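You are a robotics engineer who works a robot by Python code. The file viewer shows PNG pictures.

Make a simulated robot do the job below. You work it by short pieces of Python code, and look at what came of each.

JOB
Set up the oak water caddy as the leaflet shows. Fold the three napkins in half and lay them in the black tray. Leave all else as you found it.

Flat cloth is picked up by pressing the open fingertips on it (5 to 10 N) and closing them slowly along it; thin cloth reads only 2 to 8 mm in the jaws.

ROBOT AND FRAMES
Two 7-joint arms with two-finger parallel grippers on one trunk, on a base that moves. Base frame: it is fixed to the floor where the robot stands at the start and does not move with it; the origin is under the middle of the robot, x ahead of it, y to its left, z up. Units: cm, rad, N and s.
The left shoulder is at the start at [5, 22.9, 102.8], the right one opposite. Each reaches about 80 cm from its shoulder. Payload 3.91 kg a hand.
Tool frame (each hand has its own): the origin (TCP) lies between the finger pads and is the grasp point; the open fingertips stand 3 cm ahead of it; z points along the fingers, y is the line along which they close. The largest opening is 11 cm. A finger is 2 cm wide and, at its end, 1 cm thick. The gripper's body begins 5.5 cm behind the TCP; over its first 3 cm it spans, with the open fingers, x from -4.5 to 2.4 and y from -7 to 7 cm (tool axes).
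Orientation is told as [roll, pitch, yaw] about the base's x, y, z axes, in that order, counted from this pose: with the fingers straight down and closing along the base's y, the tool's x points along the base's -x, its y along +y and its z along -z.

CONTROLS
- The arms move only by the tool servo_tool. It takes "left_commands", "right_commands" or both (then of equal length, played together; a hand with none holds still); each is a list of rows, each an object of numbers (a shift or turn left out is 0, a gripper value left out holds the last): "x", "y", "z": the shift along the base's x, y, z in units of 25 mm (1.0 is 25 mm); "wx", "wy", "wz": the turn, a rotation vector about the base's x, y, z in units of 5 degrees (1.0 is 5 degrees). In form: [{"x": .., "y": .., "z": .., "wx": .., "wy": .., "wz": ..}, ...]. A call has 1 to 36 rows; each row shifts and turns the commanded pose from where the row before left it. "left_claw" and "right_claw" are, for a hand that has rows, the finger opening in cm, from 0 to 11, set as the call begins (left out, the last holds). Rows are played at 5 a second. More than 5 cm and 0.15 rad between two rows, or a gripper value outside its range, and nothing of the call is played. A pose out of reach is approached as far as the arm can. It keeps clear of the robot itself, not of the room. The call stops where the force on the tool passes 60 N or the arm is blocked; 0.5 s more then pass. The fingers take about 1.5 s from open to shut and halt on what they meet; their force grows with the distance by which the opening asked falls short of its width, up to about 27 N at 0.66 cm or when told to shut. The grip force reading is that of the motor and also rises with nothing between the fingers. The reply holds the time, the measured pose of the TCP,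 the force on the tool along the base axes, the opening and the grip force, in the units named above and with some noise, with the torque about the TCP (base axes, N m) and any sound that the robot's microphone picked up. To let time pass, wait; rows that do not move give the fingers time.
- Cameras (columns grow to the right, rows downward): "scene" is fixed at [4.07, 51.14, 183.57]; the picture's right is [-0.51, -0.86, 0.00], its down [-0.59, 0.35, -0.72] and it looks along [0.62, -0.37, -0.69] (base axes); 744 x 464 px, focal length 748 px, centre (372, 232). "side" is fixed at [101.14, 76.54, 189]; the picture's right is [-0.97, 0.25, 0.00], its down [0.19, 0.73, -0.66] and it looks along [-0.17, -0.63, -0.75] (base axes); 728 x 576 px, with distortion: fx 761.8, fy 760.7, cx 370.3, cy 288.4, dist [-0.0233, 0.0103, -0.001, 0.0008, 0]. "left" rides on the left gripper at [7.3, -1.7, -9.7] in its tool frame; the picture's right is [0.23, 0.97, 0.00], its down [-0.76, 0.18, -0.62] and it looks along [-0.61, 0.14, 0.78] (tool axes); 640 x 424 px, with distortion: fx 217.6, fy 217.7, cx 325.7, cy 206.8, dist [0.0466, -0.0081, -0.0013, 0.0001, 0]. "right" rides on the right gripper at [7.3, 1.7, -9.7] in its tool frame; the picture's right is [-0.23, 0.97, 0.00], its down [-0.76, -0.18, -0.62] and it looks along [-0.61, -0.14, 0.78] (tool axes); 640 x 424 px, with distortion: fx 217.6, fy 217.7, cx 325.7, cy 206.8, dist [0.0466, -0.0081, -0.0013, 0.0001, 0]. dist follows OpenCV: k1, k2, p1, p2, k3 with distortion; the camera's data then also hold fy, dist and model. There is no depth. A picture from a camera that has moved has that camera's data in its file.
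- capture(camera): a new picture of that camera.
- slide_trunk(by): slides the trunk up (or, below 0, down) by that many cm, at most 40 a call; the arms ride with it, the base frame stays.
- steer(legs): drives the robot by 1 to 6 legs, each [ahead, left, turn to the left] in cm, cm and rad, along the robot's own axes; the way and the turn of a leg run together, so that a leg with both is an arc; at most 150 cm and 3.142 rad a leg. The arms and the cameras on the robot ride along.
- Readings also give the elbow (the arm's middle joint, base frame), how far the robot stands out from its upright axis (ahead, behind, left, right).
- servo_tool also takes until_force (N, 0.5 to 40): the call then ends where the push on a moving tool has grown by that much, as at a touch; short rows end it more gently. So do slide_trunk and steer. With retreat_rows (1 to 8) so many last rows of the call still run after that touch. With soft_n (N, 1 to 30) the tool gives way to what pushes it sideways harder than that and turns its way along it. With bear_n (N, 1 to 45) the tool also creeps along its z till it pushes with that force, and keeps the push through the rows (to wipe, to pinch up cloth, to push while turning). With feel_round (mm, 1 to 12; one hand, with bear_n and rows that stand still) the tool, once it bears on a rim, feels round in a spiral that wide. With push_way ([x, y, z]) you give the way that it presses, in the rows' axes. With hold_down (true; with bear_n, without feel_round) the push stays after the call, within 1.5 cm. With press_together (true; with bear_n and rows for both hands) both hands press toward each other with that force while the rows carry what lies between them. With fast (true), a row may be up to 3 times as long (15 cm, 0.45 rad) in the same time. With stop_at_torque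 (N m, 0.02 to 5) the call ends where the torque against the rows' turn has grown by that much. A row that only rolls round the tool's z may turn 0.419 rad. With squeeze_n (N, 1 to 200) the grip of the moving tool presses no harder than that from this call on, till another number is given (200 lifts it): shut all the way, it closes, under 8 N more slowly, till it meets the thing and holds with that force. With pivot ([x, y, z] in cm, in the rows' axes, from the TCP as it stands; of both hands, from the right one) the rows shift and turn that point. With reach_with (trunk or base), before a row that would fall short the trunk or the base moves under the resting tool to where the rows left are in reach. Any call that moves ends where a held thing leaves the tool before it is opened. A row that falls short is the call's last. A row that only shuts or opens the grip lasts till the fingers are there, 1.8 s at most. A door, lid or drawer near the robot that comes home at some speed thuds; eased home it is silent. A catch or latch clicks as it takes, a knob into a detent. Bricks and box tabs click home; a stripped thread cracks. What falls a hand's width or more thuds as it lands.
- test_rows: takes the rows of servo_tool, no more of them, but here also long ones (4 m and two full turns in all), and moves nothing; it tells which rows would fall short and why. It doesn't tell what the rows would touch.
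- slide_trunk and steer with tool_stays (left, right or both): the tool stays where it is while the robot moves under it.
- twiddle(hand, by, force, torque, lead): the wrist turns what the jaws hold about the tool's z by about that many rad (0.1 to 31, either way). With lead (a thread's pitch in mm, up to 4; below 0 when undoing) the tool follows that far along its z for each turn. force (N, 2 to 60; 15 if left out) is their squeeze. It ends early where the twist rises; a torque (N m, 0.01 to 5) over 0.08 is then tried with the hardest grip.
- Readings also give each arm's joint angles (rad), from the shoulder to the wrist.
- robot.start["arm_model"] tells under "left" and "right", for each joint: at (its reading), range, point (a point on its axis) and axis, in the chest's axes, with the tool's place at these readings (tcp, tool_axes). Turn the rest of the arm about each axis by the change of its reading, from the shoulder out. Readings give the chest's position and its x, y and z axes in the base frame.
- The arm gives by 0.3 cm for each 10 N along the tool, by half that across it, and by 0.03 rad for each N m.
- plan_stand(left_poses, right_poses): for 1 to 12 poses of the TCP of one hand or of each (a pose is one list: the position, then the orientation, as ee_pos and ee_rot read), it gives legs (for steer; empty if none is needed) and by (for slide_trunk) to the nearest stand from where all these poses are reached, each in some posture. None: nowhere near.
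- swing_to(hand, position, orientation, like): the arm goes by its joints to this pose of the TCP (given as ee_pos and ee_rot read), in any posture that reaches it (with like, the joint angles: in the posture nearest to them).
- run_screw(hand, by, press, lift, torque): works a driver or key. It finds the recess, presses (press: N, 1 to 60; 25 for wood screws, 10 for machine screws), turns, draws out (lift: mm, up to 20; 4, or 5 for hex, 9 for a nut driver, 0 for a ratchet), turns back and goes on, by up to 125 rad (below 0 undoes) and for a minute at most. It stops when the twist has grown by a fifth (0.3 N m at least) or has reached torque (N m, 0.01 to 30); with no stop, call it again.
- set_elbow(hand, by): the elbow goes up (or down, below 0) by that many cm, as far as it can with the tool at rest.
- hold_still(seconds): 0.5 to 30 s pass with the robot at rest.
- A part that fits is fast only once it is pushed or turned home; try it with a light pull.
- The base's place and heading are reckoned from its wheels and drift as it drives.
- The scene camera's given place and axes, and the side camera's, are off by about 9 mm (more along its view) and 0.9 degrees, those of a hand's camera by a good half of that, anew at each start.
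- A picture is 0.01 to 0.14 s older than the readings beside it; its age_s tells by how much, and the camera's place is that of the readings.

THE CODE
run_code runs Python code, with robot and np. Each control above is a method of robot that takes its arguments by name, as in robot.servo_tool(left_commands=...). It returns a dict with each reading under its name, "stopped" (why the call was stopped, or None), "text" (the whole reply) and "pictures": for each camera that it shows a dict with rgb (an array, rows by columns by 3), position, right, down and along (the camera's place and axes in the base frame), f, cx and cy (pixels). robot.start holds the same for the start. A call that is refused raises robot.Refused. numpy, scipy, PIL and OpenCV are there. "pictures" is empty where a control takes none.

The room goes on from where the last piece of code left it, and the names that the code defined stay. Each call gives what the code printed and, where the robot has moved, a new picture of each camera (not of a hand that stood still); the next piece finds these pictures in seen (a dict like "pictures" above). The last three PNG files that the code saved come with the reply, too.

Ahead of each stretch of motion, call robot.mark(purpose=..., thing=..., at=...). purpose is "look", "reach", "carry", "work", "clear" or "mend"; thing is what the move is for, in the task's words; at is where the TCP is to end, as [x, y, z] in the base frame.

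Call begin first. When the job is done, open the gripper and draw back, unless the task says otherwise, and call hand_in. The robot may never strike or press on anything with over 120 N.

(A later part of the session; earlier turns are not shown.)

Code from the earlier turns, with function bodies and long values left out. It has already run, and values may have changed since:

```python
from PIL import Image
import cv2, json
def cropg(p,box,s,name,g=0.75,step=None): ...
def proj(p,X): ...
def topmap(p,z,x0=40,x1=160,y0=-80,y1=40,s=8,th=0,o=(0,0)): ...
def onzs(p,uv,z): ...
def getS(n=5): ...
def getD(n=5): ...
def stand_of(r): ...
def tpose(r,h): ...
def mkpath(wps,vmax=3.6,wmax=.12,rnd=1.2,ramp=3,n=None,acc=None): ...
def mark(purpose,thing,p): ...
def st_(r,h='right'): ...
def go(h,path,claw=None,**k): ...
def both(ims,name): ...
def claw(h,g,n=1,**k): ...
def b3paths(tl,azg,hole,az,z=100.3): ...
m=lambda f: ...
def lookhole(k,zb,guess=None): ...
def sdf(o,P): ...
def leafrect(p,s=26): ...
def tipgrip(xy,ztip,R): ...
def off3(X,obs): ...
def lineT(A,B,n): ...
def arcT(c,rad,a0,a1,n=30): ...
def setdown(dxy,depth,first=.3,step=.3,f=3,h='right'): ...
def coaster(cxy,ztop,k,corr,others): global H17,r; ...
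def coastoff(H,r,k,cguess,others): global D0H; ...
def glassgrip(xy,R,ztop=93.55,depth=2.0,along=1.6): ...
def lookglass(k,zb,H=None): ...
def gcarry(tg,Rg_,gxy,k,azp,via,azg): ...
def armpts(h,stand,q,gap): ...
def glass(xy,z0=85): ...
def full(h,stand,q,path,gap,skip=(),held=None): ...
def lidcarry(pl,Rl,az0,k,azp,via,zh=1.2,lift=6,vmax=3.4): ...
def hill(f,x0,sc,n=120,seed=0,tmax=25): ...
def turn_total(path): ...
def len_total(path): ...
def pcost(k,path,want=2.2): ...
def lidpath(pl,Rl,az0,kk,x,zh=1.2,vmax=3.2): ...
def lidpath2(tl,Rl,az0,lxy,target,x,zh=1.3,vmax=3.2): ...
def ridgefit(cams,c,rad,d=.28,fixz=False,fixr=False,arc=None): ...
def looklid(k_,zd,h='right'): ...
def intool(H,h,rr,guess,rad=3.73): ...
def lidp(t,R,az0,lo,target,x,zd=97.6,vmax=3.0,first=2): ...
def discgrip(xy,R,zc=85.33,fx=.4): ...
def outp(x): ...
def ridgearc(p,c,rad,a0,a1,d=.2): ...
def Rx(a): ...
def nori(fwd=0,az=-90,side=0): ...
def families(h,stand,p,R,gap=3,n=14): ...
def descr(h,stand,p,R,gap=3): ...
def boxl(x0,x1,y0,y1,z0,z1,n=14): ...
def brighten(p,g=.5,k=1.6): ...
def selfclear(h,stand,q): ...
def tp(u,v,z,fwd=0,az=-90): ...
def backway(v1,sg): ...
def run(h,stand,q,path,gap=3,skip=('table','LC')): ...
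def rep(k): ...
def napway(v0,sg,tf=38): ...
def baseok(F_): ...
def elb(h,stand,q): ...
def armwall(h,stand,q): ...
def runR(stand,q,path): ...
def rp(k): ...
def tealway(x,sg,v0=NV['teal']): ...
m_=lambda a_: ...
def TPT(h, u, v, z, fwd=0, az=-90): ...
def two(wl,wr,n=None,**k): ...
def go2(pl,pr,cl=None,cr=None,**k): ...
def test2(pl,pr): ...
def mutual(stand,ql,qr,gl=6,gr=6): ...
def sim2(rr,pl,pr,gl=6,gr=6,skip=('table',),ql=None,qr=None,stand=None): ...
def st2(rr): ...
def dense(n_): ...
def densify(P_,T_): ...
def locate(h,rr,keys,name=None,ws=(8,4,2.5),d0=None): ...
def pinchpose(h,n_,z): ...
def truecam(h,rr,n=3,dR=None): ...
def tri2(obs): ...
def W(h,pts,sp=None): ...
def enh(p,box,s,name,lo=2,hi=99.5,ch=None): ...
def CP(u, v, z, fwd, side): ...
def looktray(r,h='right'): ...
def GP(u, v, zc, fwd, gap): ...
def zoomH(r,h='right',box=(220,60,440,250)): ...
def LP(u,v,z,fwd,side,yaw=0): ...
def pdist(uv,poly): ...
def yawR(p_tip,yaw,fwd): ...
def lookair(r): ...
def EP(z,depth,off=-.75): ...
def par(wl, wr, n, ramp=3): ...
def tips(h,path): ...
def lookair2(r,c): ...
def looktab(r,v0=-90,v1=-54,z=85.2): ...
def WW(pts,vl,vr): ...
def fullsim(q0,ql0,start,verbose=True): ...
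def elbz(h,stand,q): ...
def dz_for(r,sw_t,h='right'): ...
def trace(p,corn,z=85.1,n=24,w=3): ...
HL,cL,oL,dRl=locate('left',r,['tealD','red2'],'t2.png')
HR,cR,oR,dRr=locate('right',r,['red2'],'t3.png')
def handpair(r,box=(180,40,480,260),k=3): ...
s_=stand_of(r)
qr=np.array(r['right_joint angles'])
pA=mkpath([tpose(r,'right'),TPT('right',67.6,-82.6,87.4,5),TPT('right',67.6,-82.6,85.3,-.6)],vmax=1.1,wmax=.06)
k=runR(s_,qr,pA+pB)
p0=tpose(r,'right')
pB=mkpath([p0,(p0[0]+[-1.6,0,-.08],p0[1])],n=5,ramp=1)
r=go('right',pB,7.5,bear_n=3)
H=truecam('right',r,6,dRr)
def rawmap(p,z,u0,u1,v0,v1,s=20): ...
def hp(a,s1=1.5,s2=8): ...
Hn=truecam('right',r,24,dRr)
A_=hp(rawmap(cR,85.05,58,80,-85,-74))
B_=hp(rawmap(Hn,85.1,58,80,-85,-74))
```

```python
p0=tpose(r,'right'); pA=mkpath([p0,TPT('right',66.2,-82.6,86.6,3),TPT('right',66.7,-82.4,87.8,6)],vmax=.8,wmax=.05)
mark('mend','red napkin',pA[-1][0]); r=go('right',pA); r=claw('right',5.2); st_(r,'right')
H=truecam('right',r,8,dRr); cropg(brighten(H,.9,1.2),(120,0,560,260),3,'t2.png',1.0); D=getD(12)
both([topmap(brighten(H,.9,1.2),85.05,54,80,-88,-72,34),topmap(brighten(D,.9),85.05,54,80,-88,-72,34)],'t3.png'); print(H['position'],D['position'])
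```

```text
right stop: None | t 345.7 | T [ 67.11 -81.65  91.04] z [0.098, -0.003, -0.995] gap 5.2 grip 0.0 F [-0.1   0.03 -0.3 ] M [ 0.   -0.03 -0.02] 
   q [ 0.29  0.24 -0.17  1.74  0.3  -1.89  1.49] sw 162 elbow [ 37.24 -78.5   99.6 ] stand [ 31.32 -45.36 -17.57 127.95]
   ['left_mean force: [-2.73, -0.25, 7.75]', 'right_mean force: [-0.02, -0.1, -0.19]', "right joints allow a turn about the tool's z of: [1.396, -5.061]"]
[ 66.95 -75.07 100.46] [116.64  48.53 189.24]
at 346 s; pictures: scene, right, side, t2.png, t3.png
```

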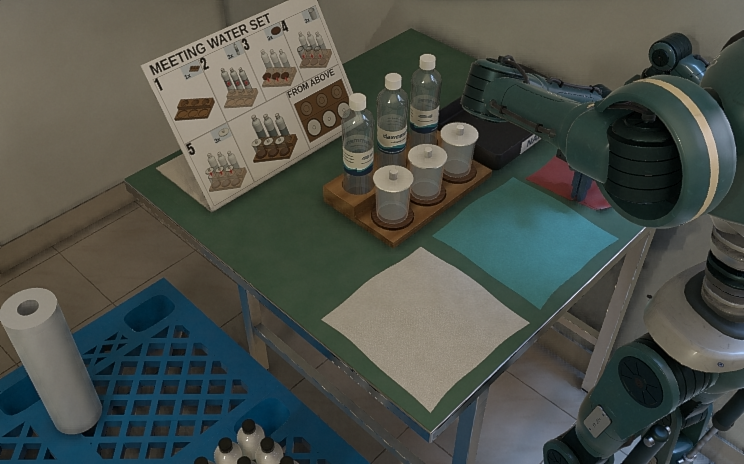

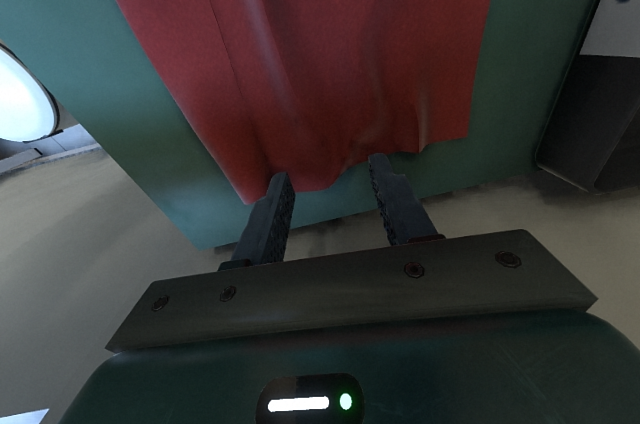

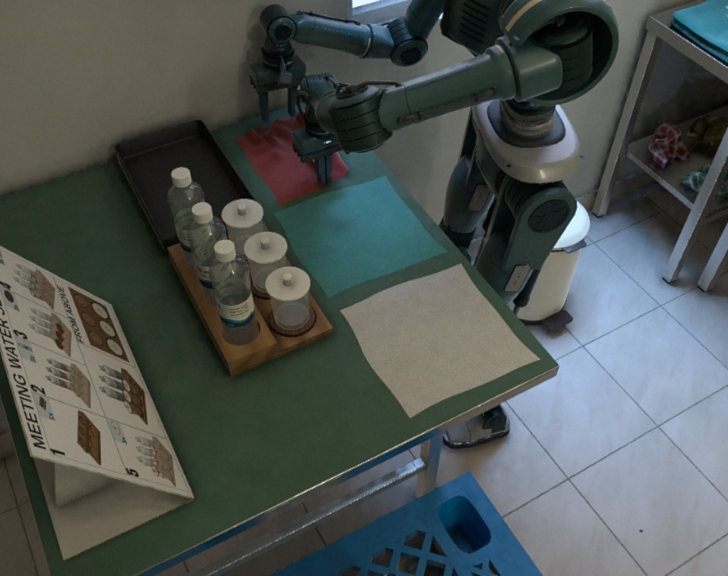

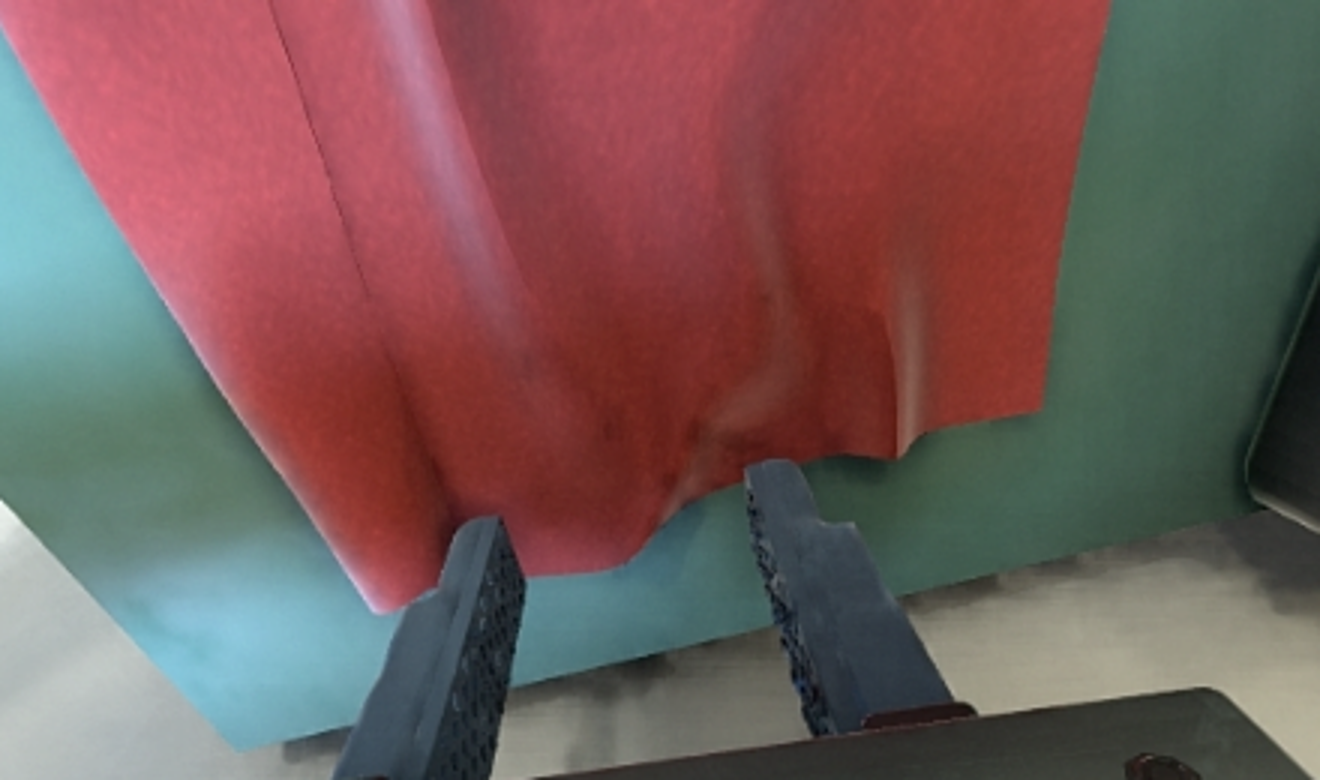

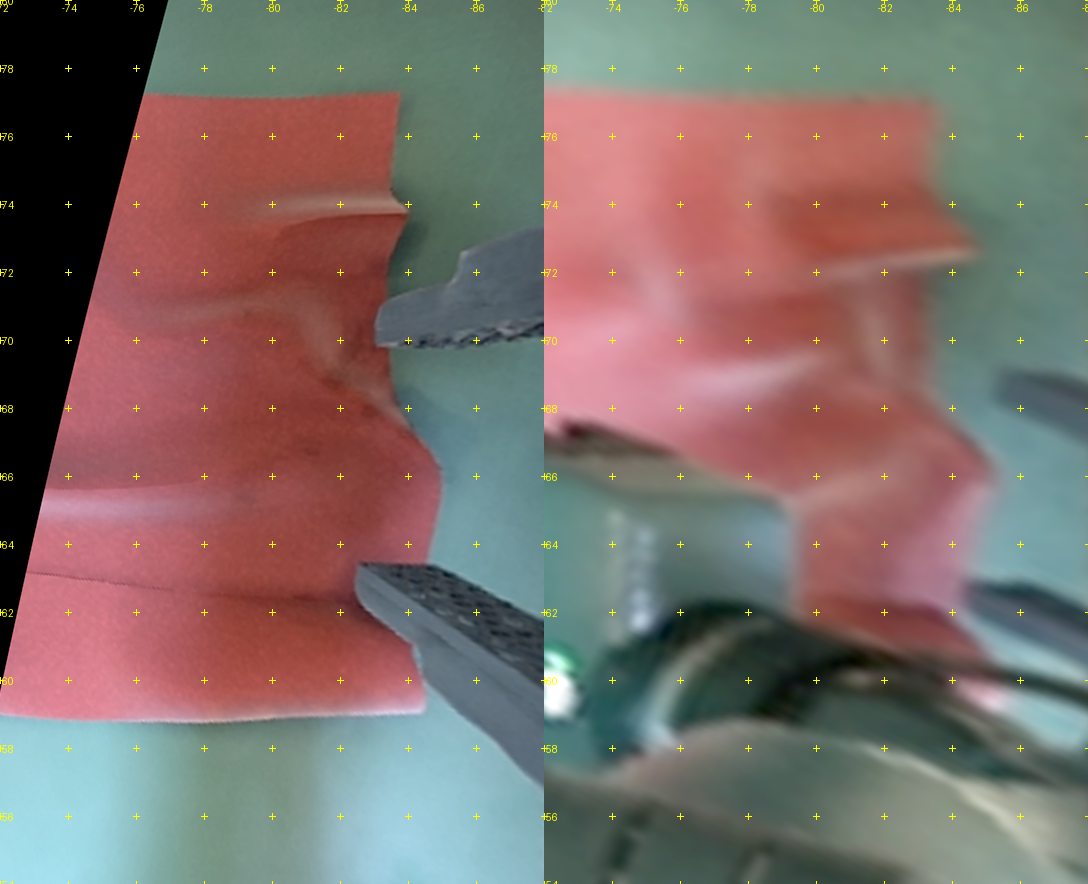

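```python
pA=mkpath([tpose(r,'right'),TPT('right',67.1,-82.4,85.35,0.1)],vmax=1.1,wmax=.05)
mark('reach','red napkin',pA[-1][0]); r=go('right',pA); r=robot.servo_tool(right_commands=[{}]*4,bear_n=7); st_(r,'right')
mark('work','red napkin',tpose(r,'right')[0])
r=robot.servo_tool(right_commands=[{}]*10,right_claw=0,bear_n=7,squeeze_n=20); st2(r)
H=truecam('right',r,8,dRr); cropg(brighten(H,.9,1.2),(120,0,560,260),3,'t2.png',1.0); D=getD(12)
both([topmap(brighten(H,.9,1.2),85.05,54,80,-88,-72,34),topmap(brighten(D,.9),85.05,54,80,-88,-72,34)],'t3.png')
```

```text
right stop: None | t 348.1 | T [ 67.88 -81.63  88.52] z [0.012, 0.0, -1.0] gap 5.13 grip 0.0 F [-2.42  0.21  7.9 ] M [ 0.02 -0.16 -0.01] 
   q [ 0.34  0.22 -0.2   1.59  0.28 -1.87  1.47] sw 162 elbow [ 38.84 -78.32  99.99] stand [ 31.26 -45.32 -17.57 127.96]
   ['left_mean force: [-2.18, -0.71, 7.09]', 'right_mean force: [-1.38, -0.35, 5.19]', "right joints allow a turn about the tool's z of: [1.571, -5.061]"]
left stop: None | t 352.1 | T [ 65.86 -60.66  88.01] z [-0.007, -0.007, -1.0] gap 0.2 grip 14.0 F [-2.43 -0.2   7.3 ] M [ 0.    0.12 -0.02] 
   q [ 1.33  0.06 -1.98  1.51  1.35 -1.13  0.27] sw -80 elbow [ 71.66 -34.03 119.9 ] stand [ 31.3  -45.32 -17.57 127.95]
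   ['left_mean force: [-2.35, -0.77, 7.34]', 'right_mean force: [1.77, 0.24, 6.99]', "right joints allow a turn about the tool's z of: [1.571, -5.061]"]
right stop: None | t 352.1 | T [ 67.97 -81.65  88.54] z [0.007, 0.0, -1.0] gap 0.31 grip 16.9 F [ 1.79 -0.26  6.7 ] M [ 0.07 -0.1  -0.01] 
   q [ 0.35  0.21 -0.2   1.59  0.28 -1.88  1.47] sw 162 elbow [ 38.91 -78.32 100.12] stand [ 31.3  -45.32 -17.57 127.95]
   ['left_mean force: [-2.35, -0.77, 7.34]', 'right_mean force: [1.77, 0.24, 6.99]', "right joints allow a turn about the tool's z of: [1.571, -5.061]"]
   right elbow-wall 5.0 self 5.9
at 352 s; pictures: scene, right, side, t2.png, t3.png
```

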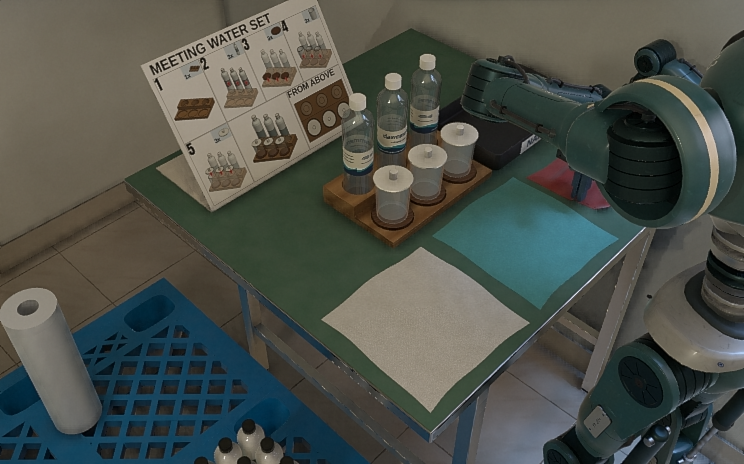

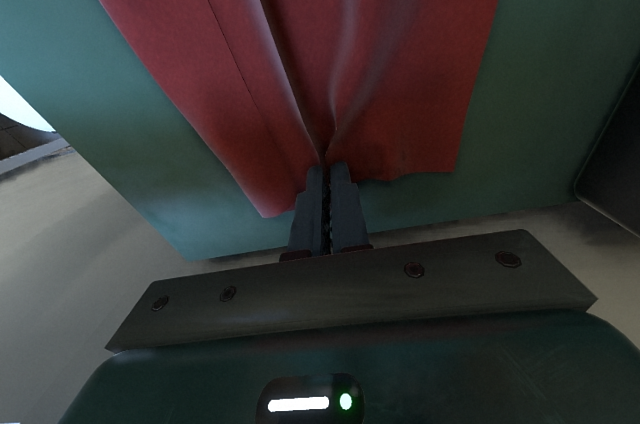

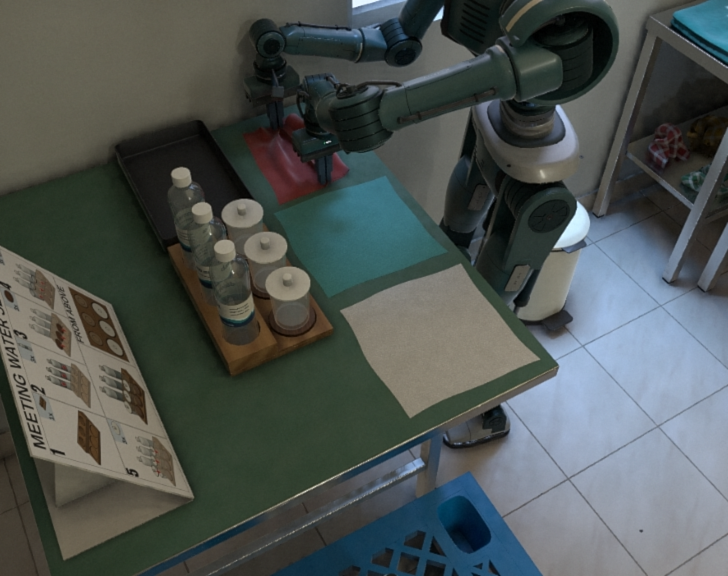

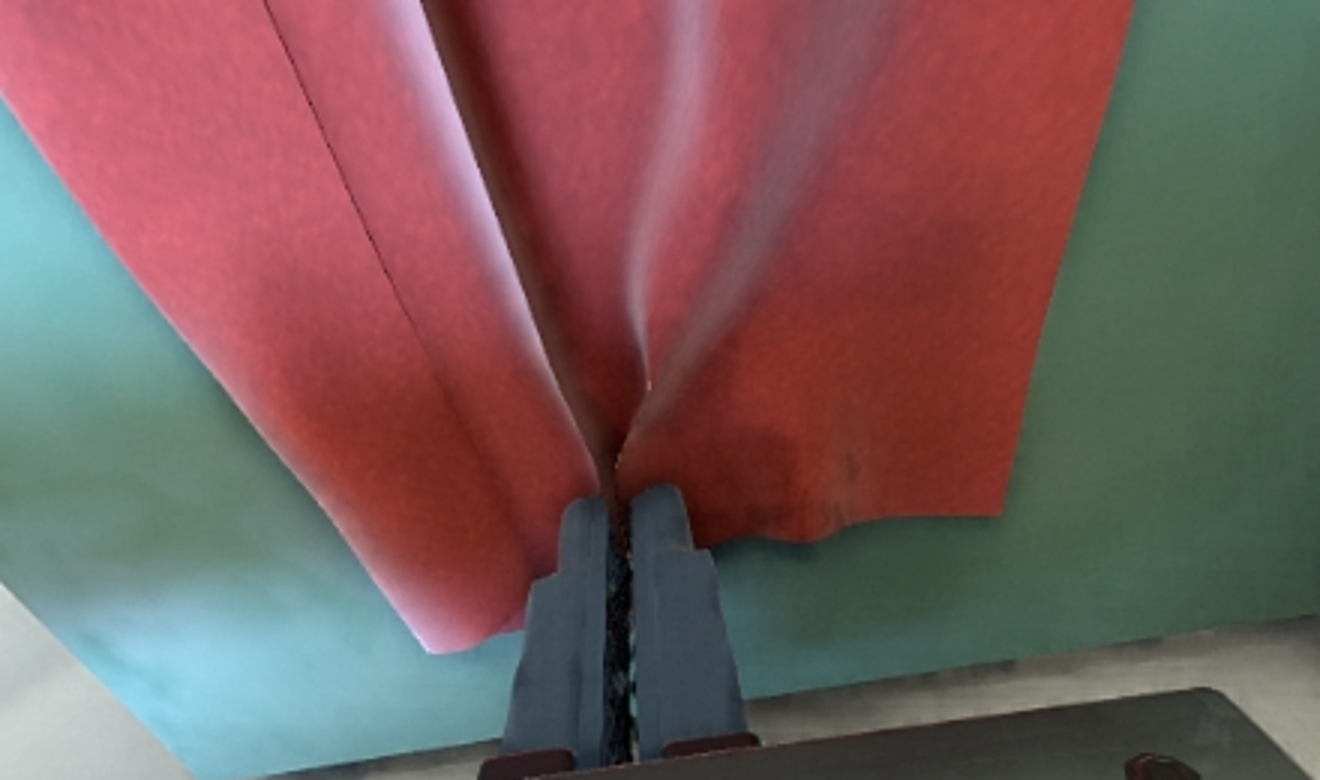

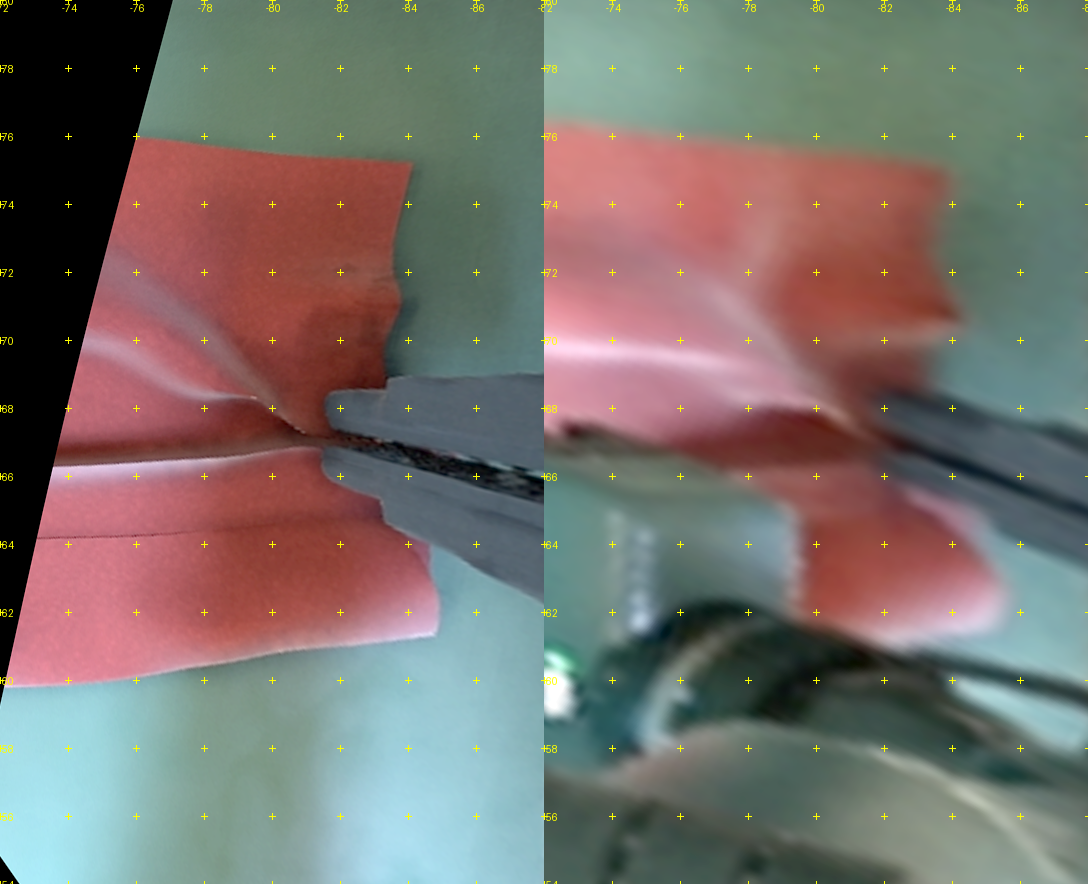

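```python
tl=tips('left',[tpose(r,'left')])[0]; tr=tips('right',[tpose(r,'right')])[0]; print(tl,tr)
VL,VR=tl[1]-.12,tr[1]+.12
wl=[tpose(r,'left')]+[TPT('left',u,VL,z,f) for u,z,f in[(66.8,88.5,9),(68.8,95,23),(73,102,33)]]
wr=[tpose(r,'right')]+[TPT('right',u,VR,z,f) for u,z,f in[(67.4,88.5,9),(69,94.7,23),(73,101.3,33)]]
pl,pr=two(wl,wr,vmax=2.0,wmax=.08); sim2(r,pl,pr,0,0)
mark('work','red napkin',pr[-1][0]); r=go2(pl,pr); st2(r)
D,S=lookair2(r,(74,-72,96))
HL=truecam('left',r,4,dRl); H=truecam('right',r,4,dRr); both([cropg(brighten(HL,.9,1.2),(160,0,460,280),3,'t2.png',1.0,20),cropg(brighten(H,.9,1.2),(120,0,420,280),3,'t2.png',1.0,20)],'t2.png')
```

```text
[ 66.19 -61.15  84.99] [ 67.19 -82.4   85.16]
13 rows
 L mg 0.40 sp 0.07 cl (10.4, 'trayN', 'body', 0) self 5.8 wall 23.9 tab 18.8 sw [-80, -78, -74, -70, -68] 
 R mg 0.13 sp 0.07 cl (2.8, 'wall', 'wrist', 0) self 5.9 wall 2.8 tab 13.0 sw [162, 163, 164, 165, 167]
 elbow-wall 5.0 mutual (5.9, 'body', 'cam') 
 ql [ 1.74  0.02 -1.96  1.82  1.15 -1.47  0.62] qr [ 0.37  0.21 -0.06  2.02  0.37 -1.78  1.49]
left stop: None | t 355.2 | T [ 71.14 -60.78 104.22] z [0.549, 0.004, -0.836] gap 0.2 grip 14.0 F [-0.08 -0.29  1.  ] M [-0.02  0.08 -0.01] 
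   q [ 1.72  0.02 -1.96  1.82  1.13 -1.48  0.63] sw -68 elbow [ 71.96 -35.65 132.  ] stand [ 31.38 -45.4  -17.57 128.01]
   ["left joints allow a turn about the tool's z of: [3.665, -2.793]", "right joints allow a turn about the tool's z of: [1.047, -5.236]"]
right stop: None | t 355.2 | T [ 72.12 -81.59 103.76] z [0.541, 0.003, -0.841] gap 0.24 grip 15.0 F [-0.39  0.1  -0.3 ] M [ 0.03 -0.05  0.01] 
   q [ 0.36  0.21 -0.06  2.01  0.37 -1.77  1.49] sw 167 elbow [ 39.19 -78.49 100.2 ] stand [ 31.38 -45.4  -17.57 128.01]
   ["left joints allow a turn about the tool's z of: [3.665, -2.793]", "right joints allow a turn about the tool's z of: [1.047, -5.236]"]
   right elbow-wall 4.9 self 5.9
at 356 s; pictures: scene, right, left, side, t1.png, t2.png
```

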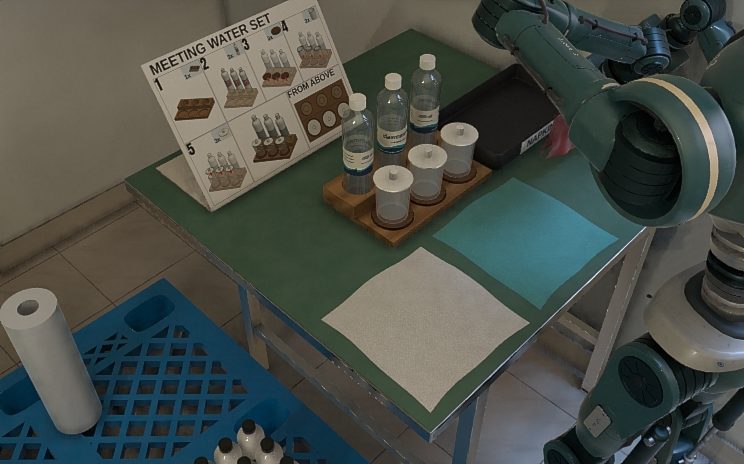

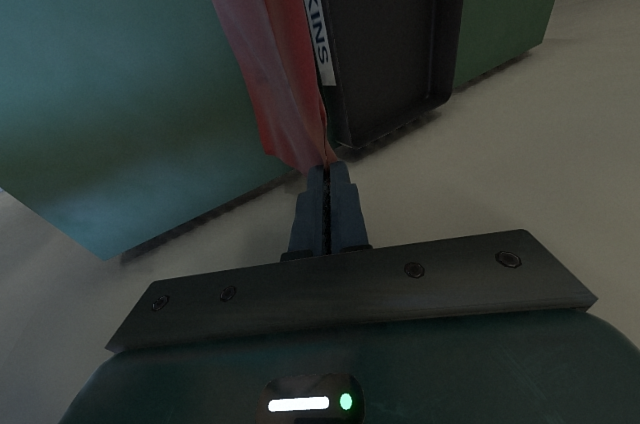

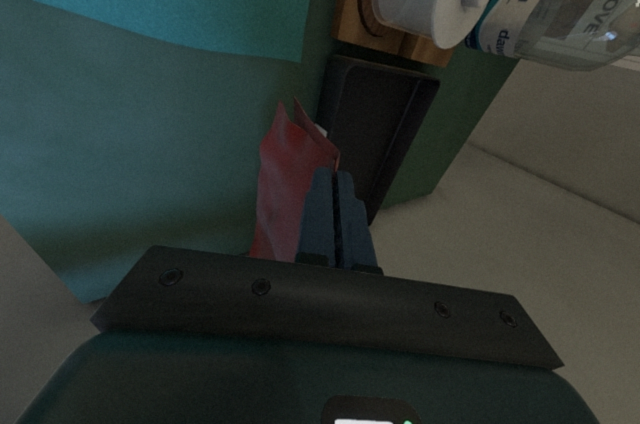

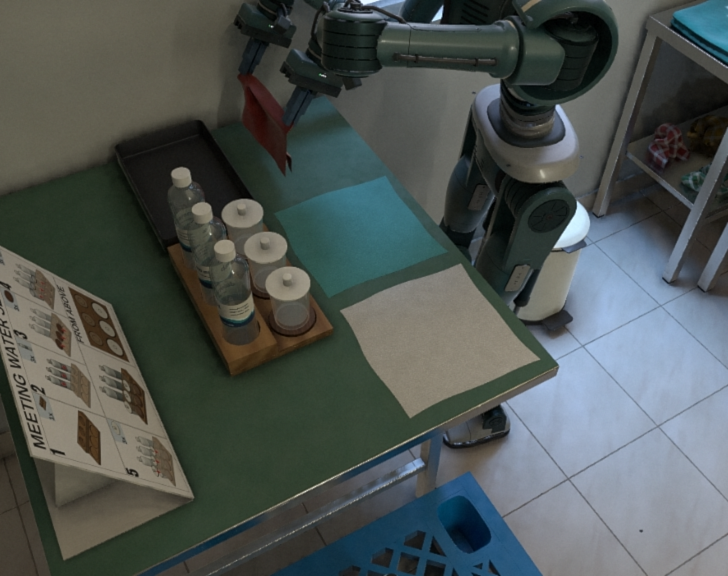

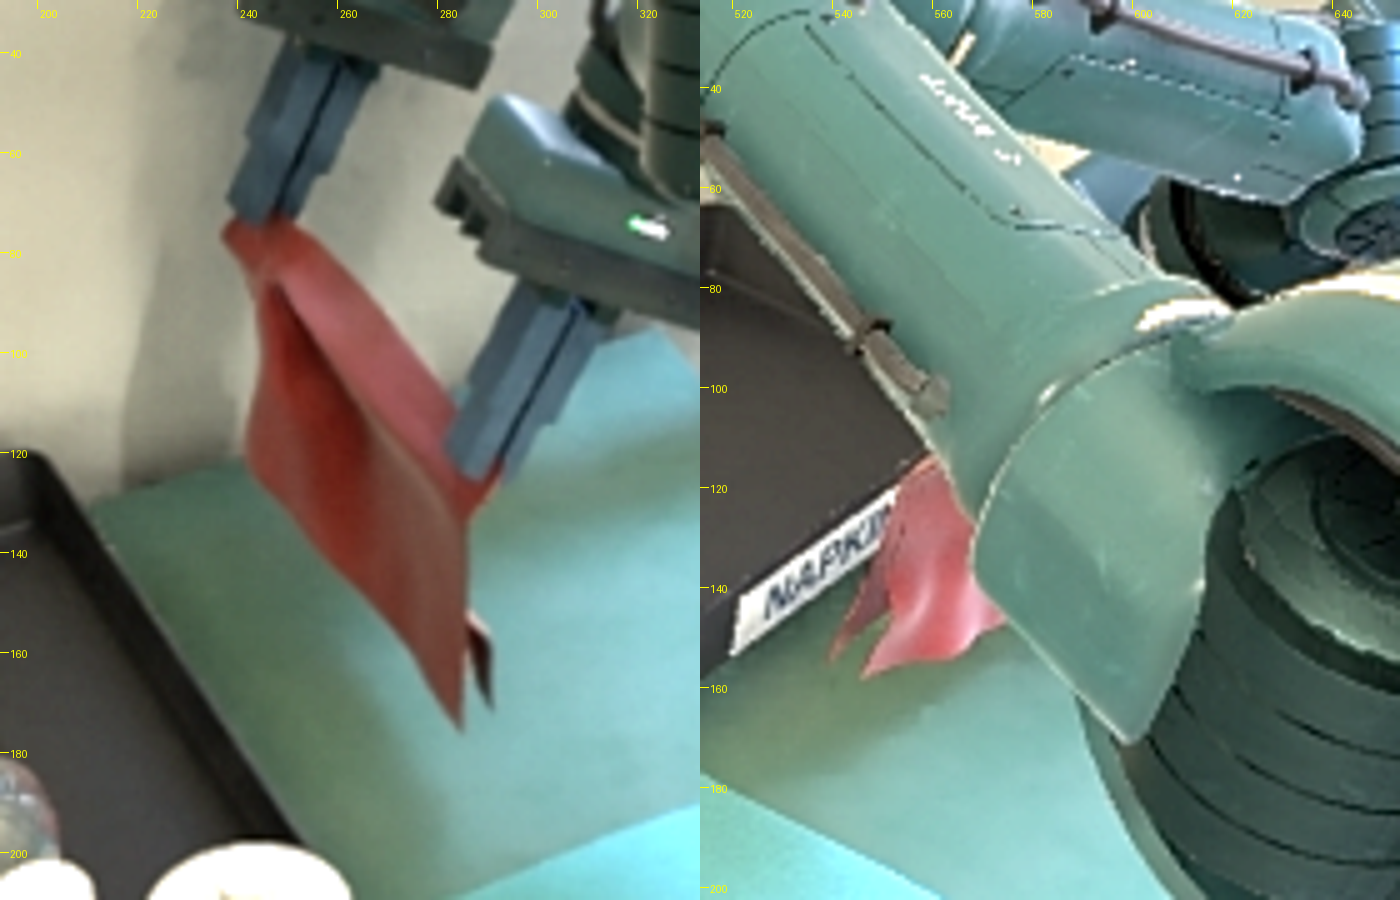

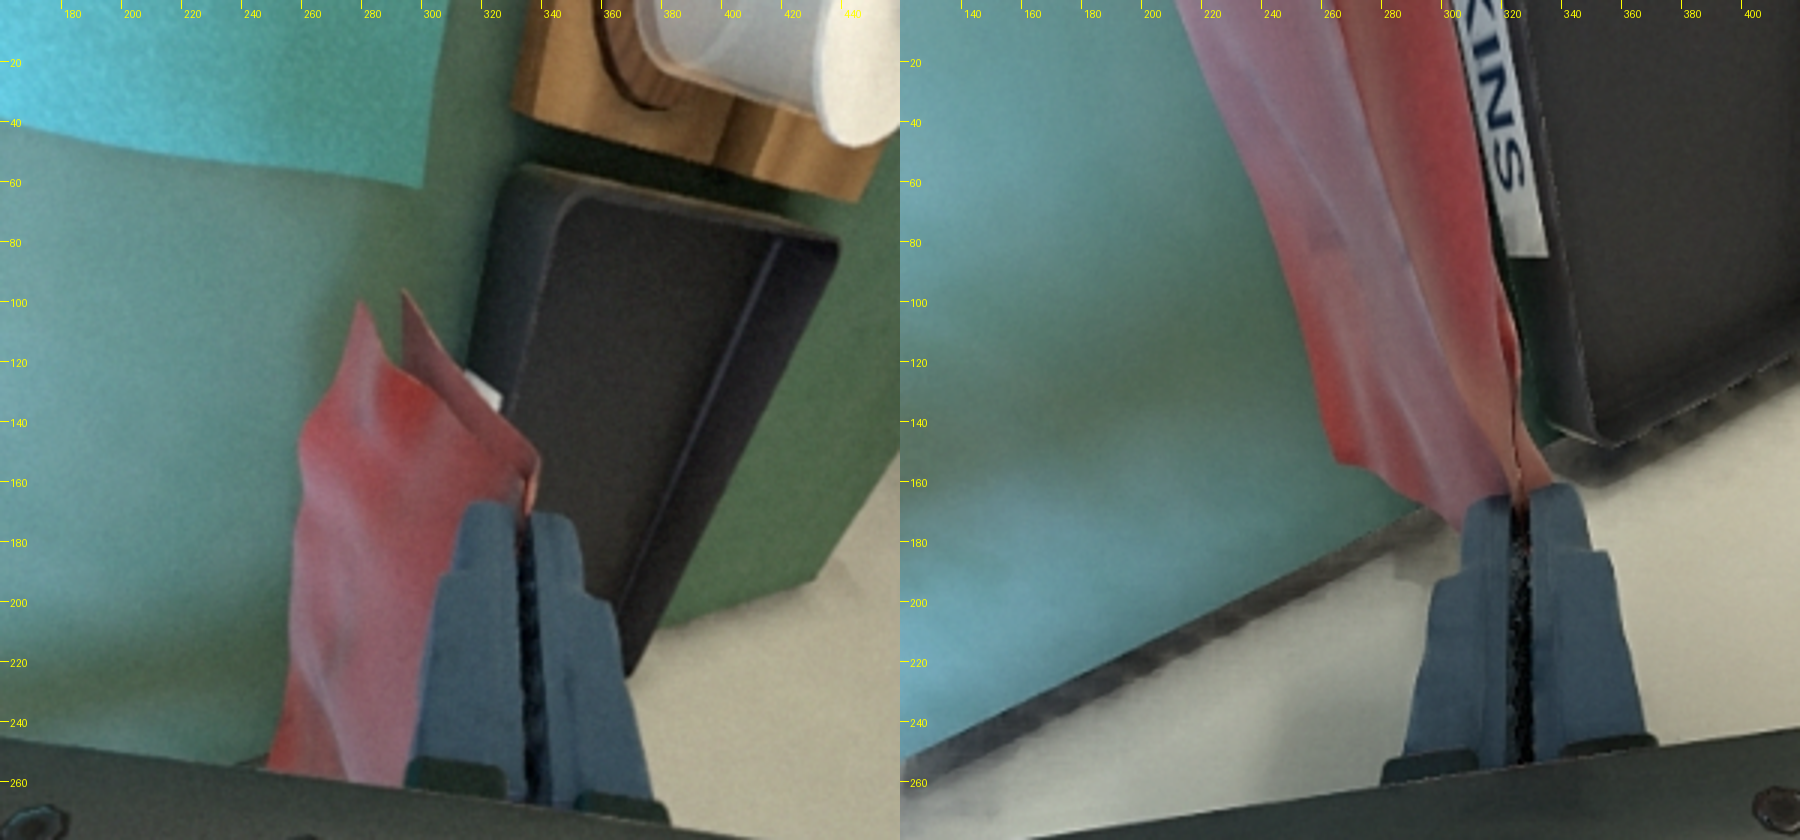

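```python
print('farL',tri2([(D,(284.5,176)),(S,(539,154.5)),(HL,(294,95))])); print('nearL',tri2([(D,(291,171.5)),(S,(546,158)),(HL,(279,99))]))
for z in(90,91,92,93,94,95):
    P=onzs(D,np.array([[242,121.]]),z)[0]; Q_=onzs(H,np.array([[264,154.]]),z)[0]; print(z,'farR',P.round(1),proj(H,P[None])[0].round(0),'| nearR',Q_.round(1),proj(D,Q_[None])[0].round(0))
print(tips('left',[tpose(r,'left')]),tips('right',[tpose(r,'right')]))
```

```text
farL (array([ 75.41, -59.04,  91.74]), [0.17, 0.23, 0.27])
nearL (array([ 73.85, -59.37,  91.79]), [0.18, 0.03, 0.17])
90 farR [ 75.3 -81.7  90. ] [290. 126.] | nearR [ 71.7 -83.1  90. ] [255. 112.]
91 farR [ 75.7 -80.3  91. ] [293. 113.] | nearR [ 71.5 -82.7  91. ] [256. 109.]
92 farR [ 76.1 -79.   92. ] [297.  98.] | nearR [ 71.3 -82.4  92. ] [257. 106.]
93 farR [ 76.6 -77.7  93. ] [301.  80.] | nearR [ 71.1 -82.   93. ] [258. 103.]
94 farR [ 77.  -76.4  94. ] [306.  59.] | nearR [ 70.9 -81.6  94. ] [259.  99.]
95 farR [ 77.4 -75.1  95. ] [312.  34.] | nearR [ 70.7 -81.3  95. ] [260.  96.]
[[ 73.13 -61.24 101.69]] [[ 72.94 -82.33 100.86]]
at 356 s; pictures: none, as the robot has not moved
```

```python
VL,VR=-61.24,-82.36
wl=[tpose(r,'left')]+[TPT('left',u,VL,z,f) for u,z,f in[(82,101.8,36),(91,101.0,39),(97.0,98.8,41),(96.6,95.6,39),(92.6,91.2,31),(88.3,86.7,22)]]
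wr=[tpose(r,'right')]+[TPT('right',u,VR,z,f) for u,z,f in[(82,101.2,36),(91,100.4,39),(97.2,98.2,41),(96.9,95.1,39),(93.0,91.0,31),(88.9,86.7,22)]]
pl1,pr1=two(wl[:4],wr[:4],vmax=2.6,rnd=2.5); a_,b_=sim2(r,pl1,pr1,0,0)
pl2,pr2=two(wl[3:],wr[3:],vmax=1.1,rnd=2.0); sim2(r,pl2,pr2,0,0,ql=a_,qr=b_)
print(tips('left',pl2).round(1))
```

```text
13 rows
 L mg 0.42 sp 0.10 cl (6.4, 'B2', 'cam', 13) self 6.0 wall 23.9 tab 27.1 sw [-68, -67, -66, -65, -64] 
 R mg 0.24 sp 0.14 cl (2.8, 'wall', 'wrist', 0) self 5.3 wall 2.8 tab 13.5 sw [167, 168, 169, 170, 171]
 elbow-wall 4.9 mutual (6.1, 'body', 'cam') 
 ql [ 1.58  0.04 -2.07  1.08  1.03 -1.07  0.09] qr [ 0.94 -0.   -0.18  0.84  0.27 -1.07  1.38]
17 rows
 L mg 0.42 sp 0.02 cl (2.1, 'trayN', 'finger', 17) self 5.7 wall 24.0 tab 19.1 sw [-64, -64, -66, -67, -69, -71] 
 R mg 0.40 sp 0.02 cl (2.6, 'trayN', 'finger', 17) self 5.2 wall 2.8 tab 16.8 sw [171, 171, 171, 170, 170, 169]
 elbow-wall 6.2 mutual (6.0, 'body', 'cam') 
 ql [ 1.38  0.02 -2.03  1.02  1.21 -1.03 -0.02] qr [ 0.81  0.03 -0.22  0.82  0.24 -1.24  1.39]
[[ 97.  -61.2  98.8]
 [ 97.  -61.2  98.6]
 [ 96.9 -61.2  98.1]
 [ 96.8 -61.2  97.2]
 [ 96.5 -61.2  96.2]
 [ 96.1 -61.2  95.3]
 [ 95.5 -61.2  94.4]
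 [ 94.8 -61.2  93.6]
 [ 94.  -61.2  92.8]
 [ 93.3 -61.2  91.9]
 [ 92.5 -61.2  91.1]
 [ 91.8 -61.2  90.3]
 [ 91.  -61.2  89.5]
 [ 90.2 -61.2  88.7]
 [ 89.5 -61.2  87.9]
 [ 88.8 -61.2  87.2]
 [ 88.4 -61.2  86.8]
 [ 88.3 -61.2  86.7]]
at 356 s; pictures: none, as the robot has not moved
```

```python
def laypath(r,VL,VR,dz=0,du=0,dzr=0,via=((82,101.8,36),(91,101.0,39))):
    P=list(via)+[(97.4,98.6,41),(96.5,95.5,39),(92.6,91.2,31),(88.3,86.7,22)]; k=len(via)
    wl=[tpose(r,'left')]+[TPT('left',u+du*(i>=k),VL,z+dz*(i>=k),f) for i,(u,z,f) in enumerate(P)]
    wr=[tpose(r,'right')]+[TPT('right',u+du*(i>=k)+(.5 if i>k else 0),VR,z+dz*(i>=k)+dzr*min(1,(z-86.7)/6),f) for i,(u,z,f) in enumerate(P)]
    a,b=two(wl[:k+2],wr[:k+2],vmax=2.6,rnd=2.5); c,d=two(wl[k+1:],wr[k+1:],vmax=1.1,rnd=2.0)
    return a[:-1]+c[1:],b[:-1]+d[1:]
pl,pr=laypath(r,VL,VR,dzr=-.5); print(len(pl))
mark('carry','red napkin',pr[-1][0]); r=go2(pl,pr); st2(r)
def traypics(r):
    D=getD(6); S=getS(6); HL=truecam('left',r,4,dRl); H=truecam('right',r,4,dRr)
    both([topmap(brighten(HL,.9,1.5),85.7,81,104,-80,-54,26),topmap(brighten(H,.9,1.5),85.7,81,104,-90,-68,26)],'t2.png')
    a=topmap(brighten(D,.9),85.8,78,106,-92,-52,20); b=topmap(brighten(S,.9),85.8,78,106,-92,-52,20); both([a,b],'t1.png'); return D,S,HL,H
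D,S,HL,H=traypics(r)
```

```text
30
left stop: None | t 362.6 | T [ 86.84 -60.75  89.51] z [0.376, 0.002, -0.926] gap 0.2 grip 13.7 F [0.27 0.24 1.  ] M [-0.06  0.07 -0.03] 
   q [ 1.38  0.01 -2.03  1.01  1.21 -1.03 -0.01] sw -71 elbow [ 71.48 -35.52 121.2 ] stand [ 31.37 -45.4  -17.57 128.02]
   ["left joints allow a turn about the tool's z of: [2.967, -3.142]", "right joints allow a turn about the tool's z of: [1.92, -4.712]"]
right stop: None | t 362.6 | T [ 88.48 -81.58  89.89] z [0.377, -0.002, -0.926] gap 0.24 grip 15.1 F [0.   0.41 0.1 ] M [-0.03 -0.02 -0.02] 
   q [ 0.8   0.02 -0.19  0.83  0.22 -1.24  1.38] sw 170 elbow [ 51.73 -75.99 107.9 ] stand [ 31.37 -45.4  -17.57 128.02]
   ["left joints allow a turn about the tool's z of: [2.967, -3.142]", "right joints allow a turn about the tool's z of: [1.92, -4.712]"]
   right elbow-wall 6.4 self 5.2
at 363 s; pictures: scene, right, left, side, t2.png, t1.png
```

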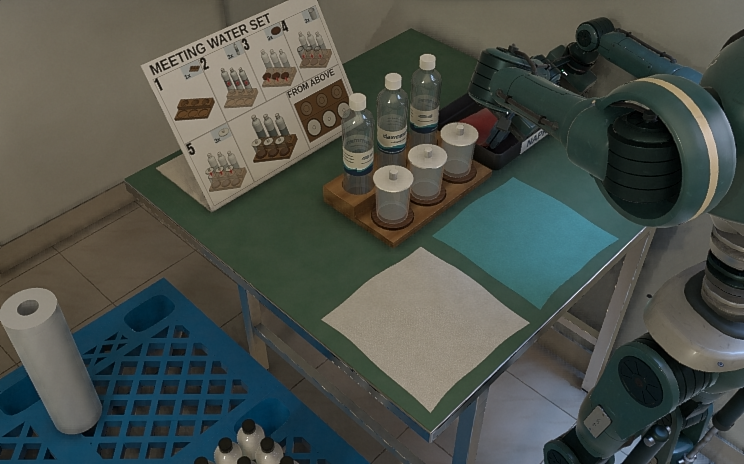

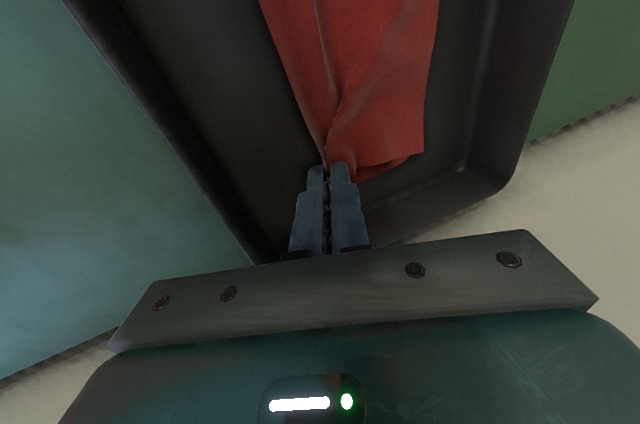

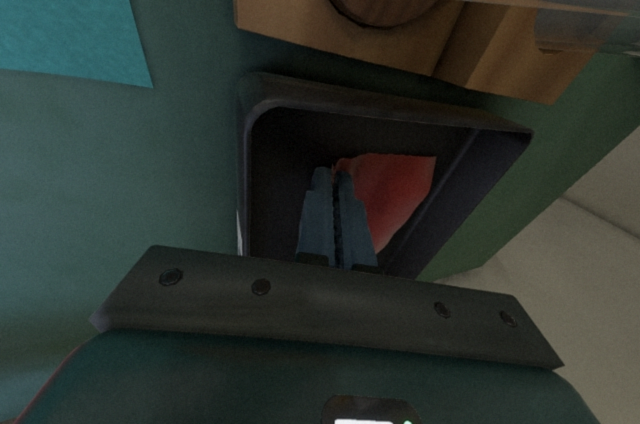

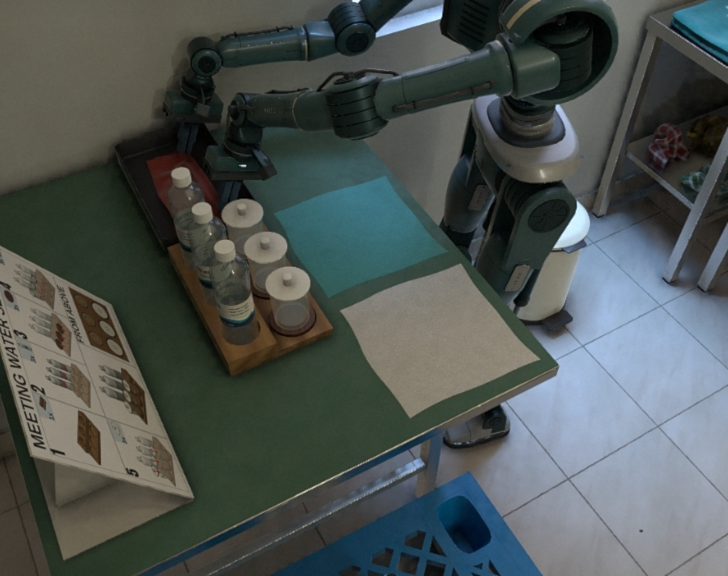

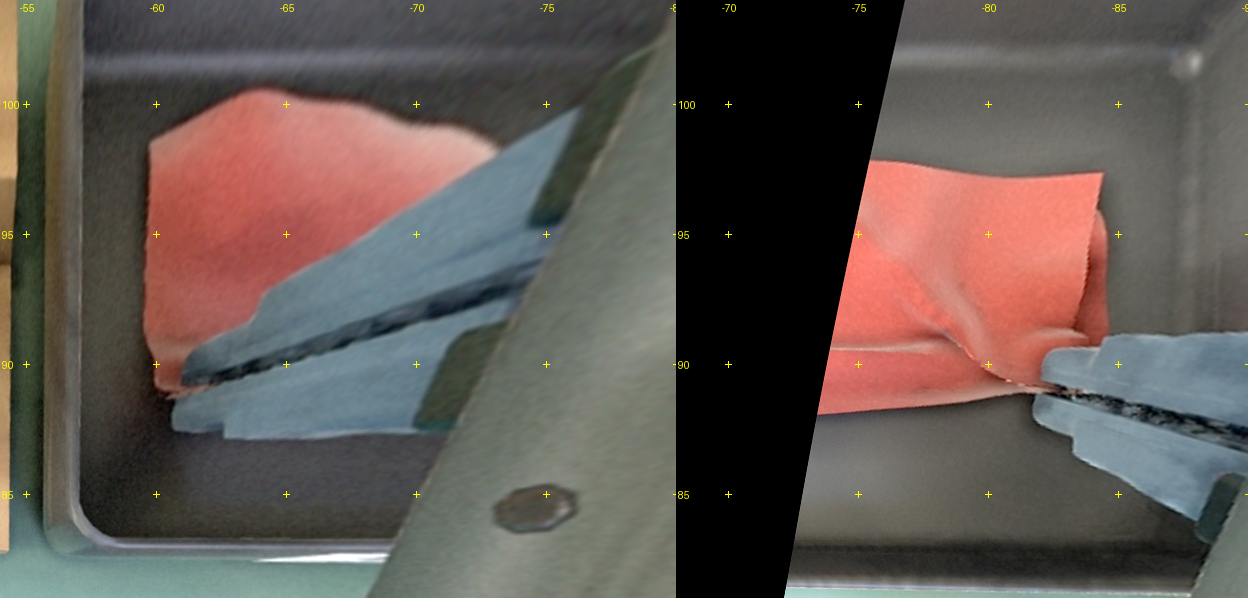

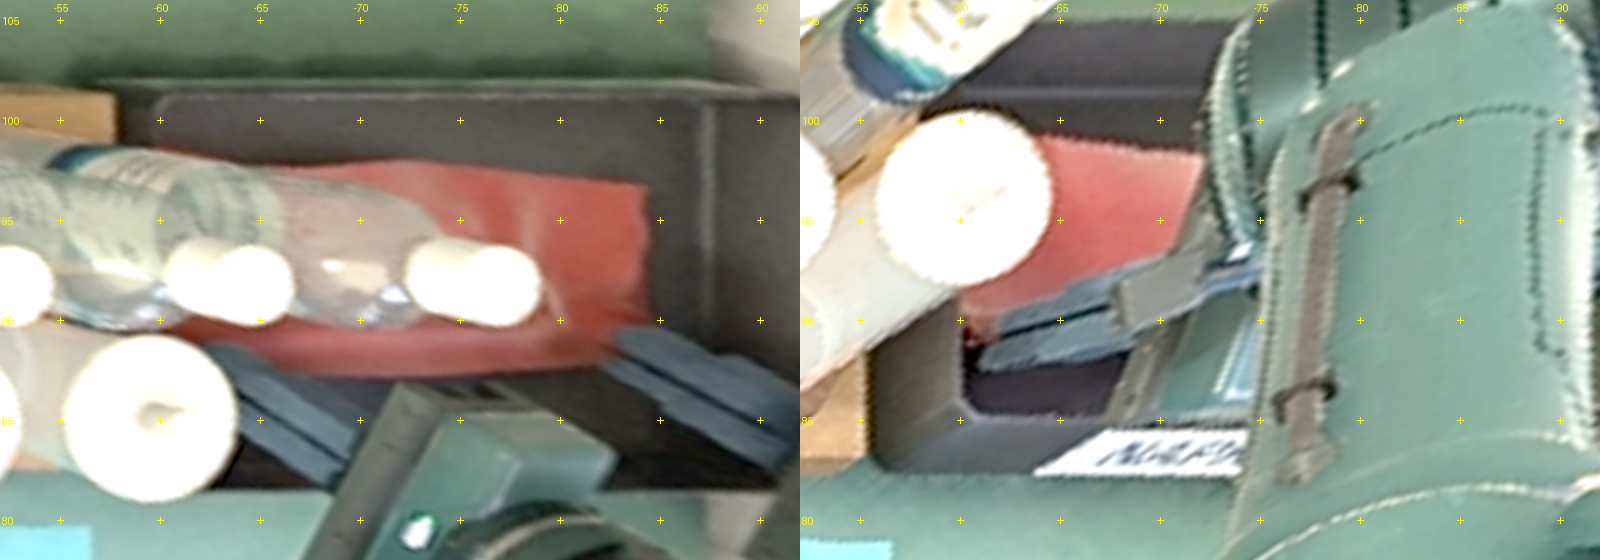

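```python
HL=truecam('left',r,12,dRl); H=truecam('right',r,12,dRr)
cropg(brighten(H,.9,1.6),(310,90,450,210),8,'t2.png',1.0,20); cropg(brighten(HL,.9,2.0),(320,135,450,260),8,'t1.png',1.0,20)
D=getD(16); cropg(brighten(D,.9,1.8),(135,140,235,250),9,'t3.png',1.0,10)
```

```text
at 363 s; pictures: t2.png, t1.png, t3.png
```

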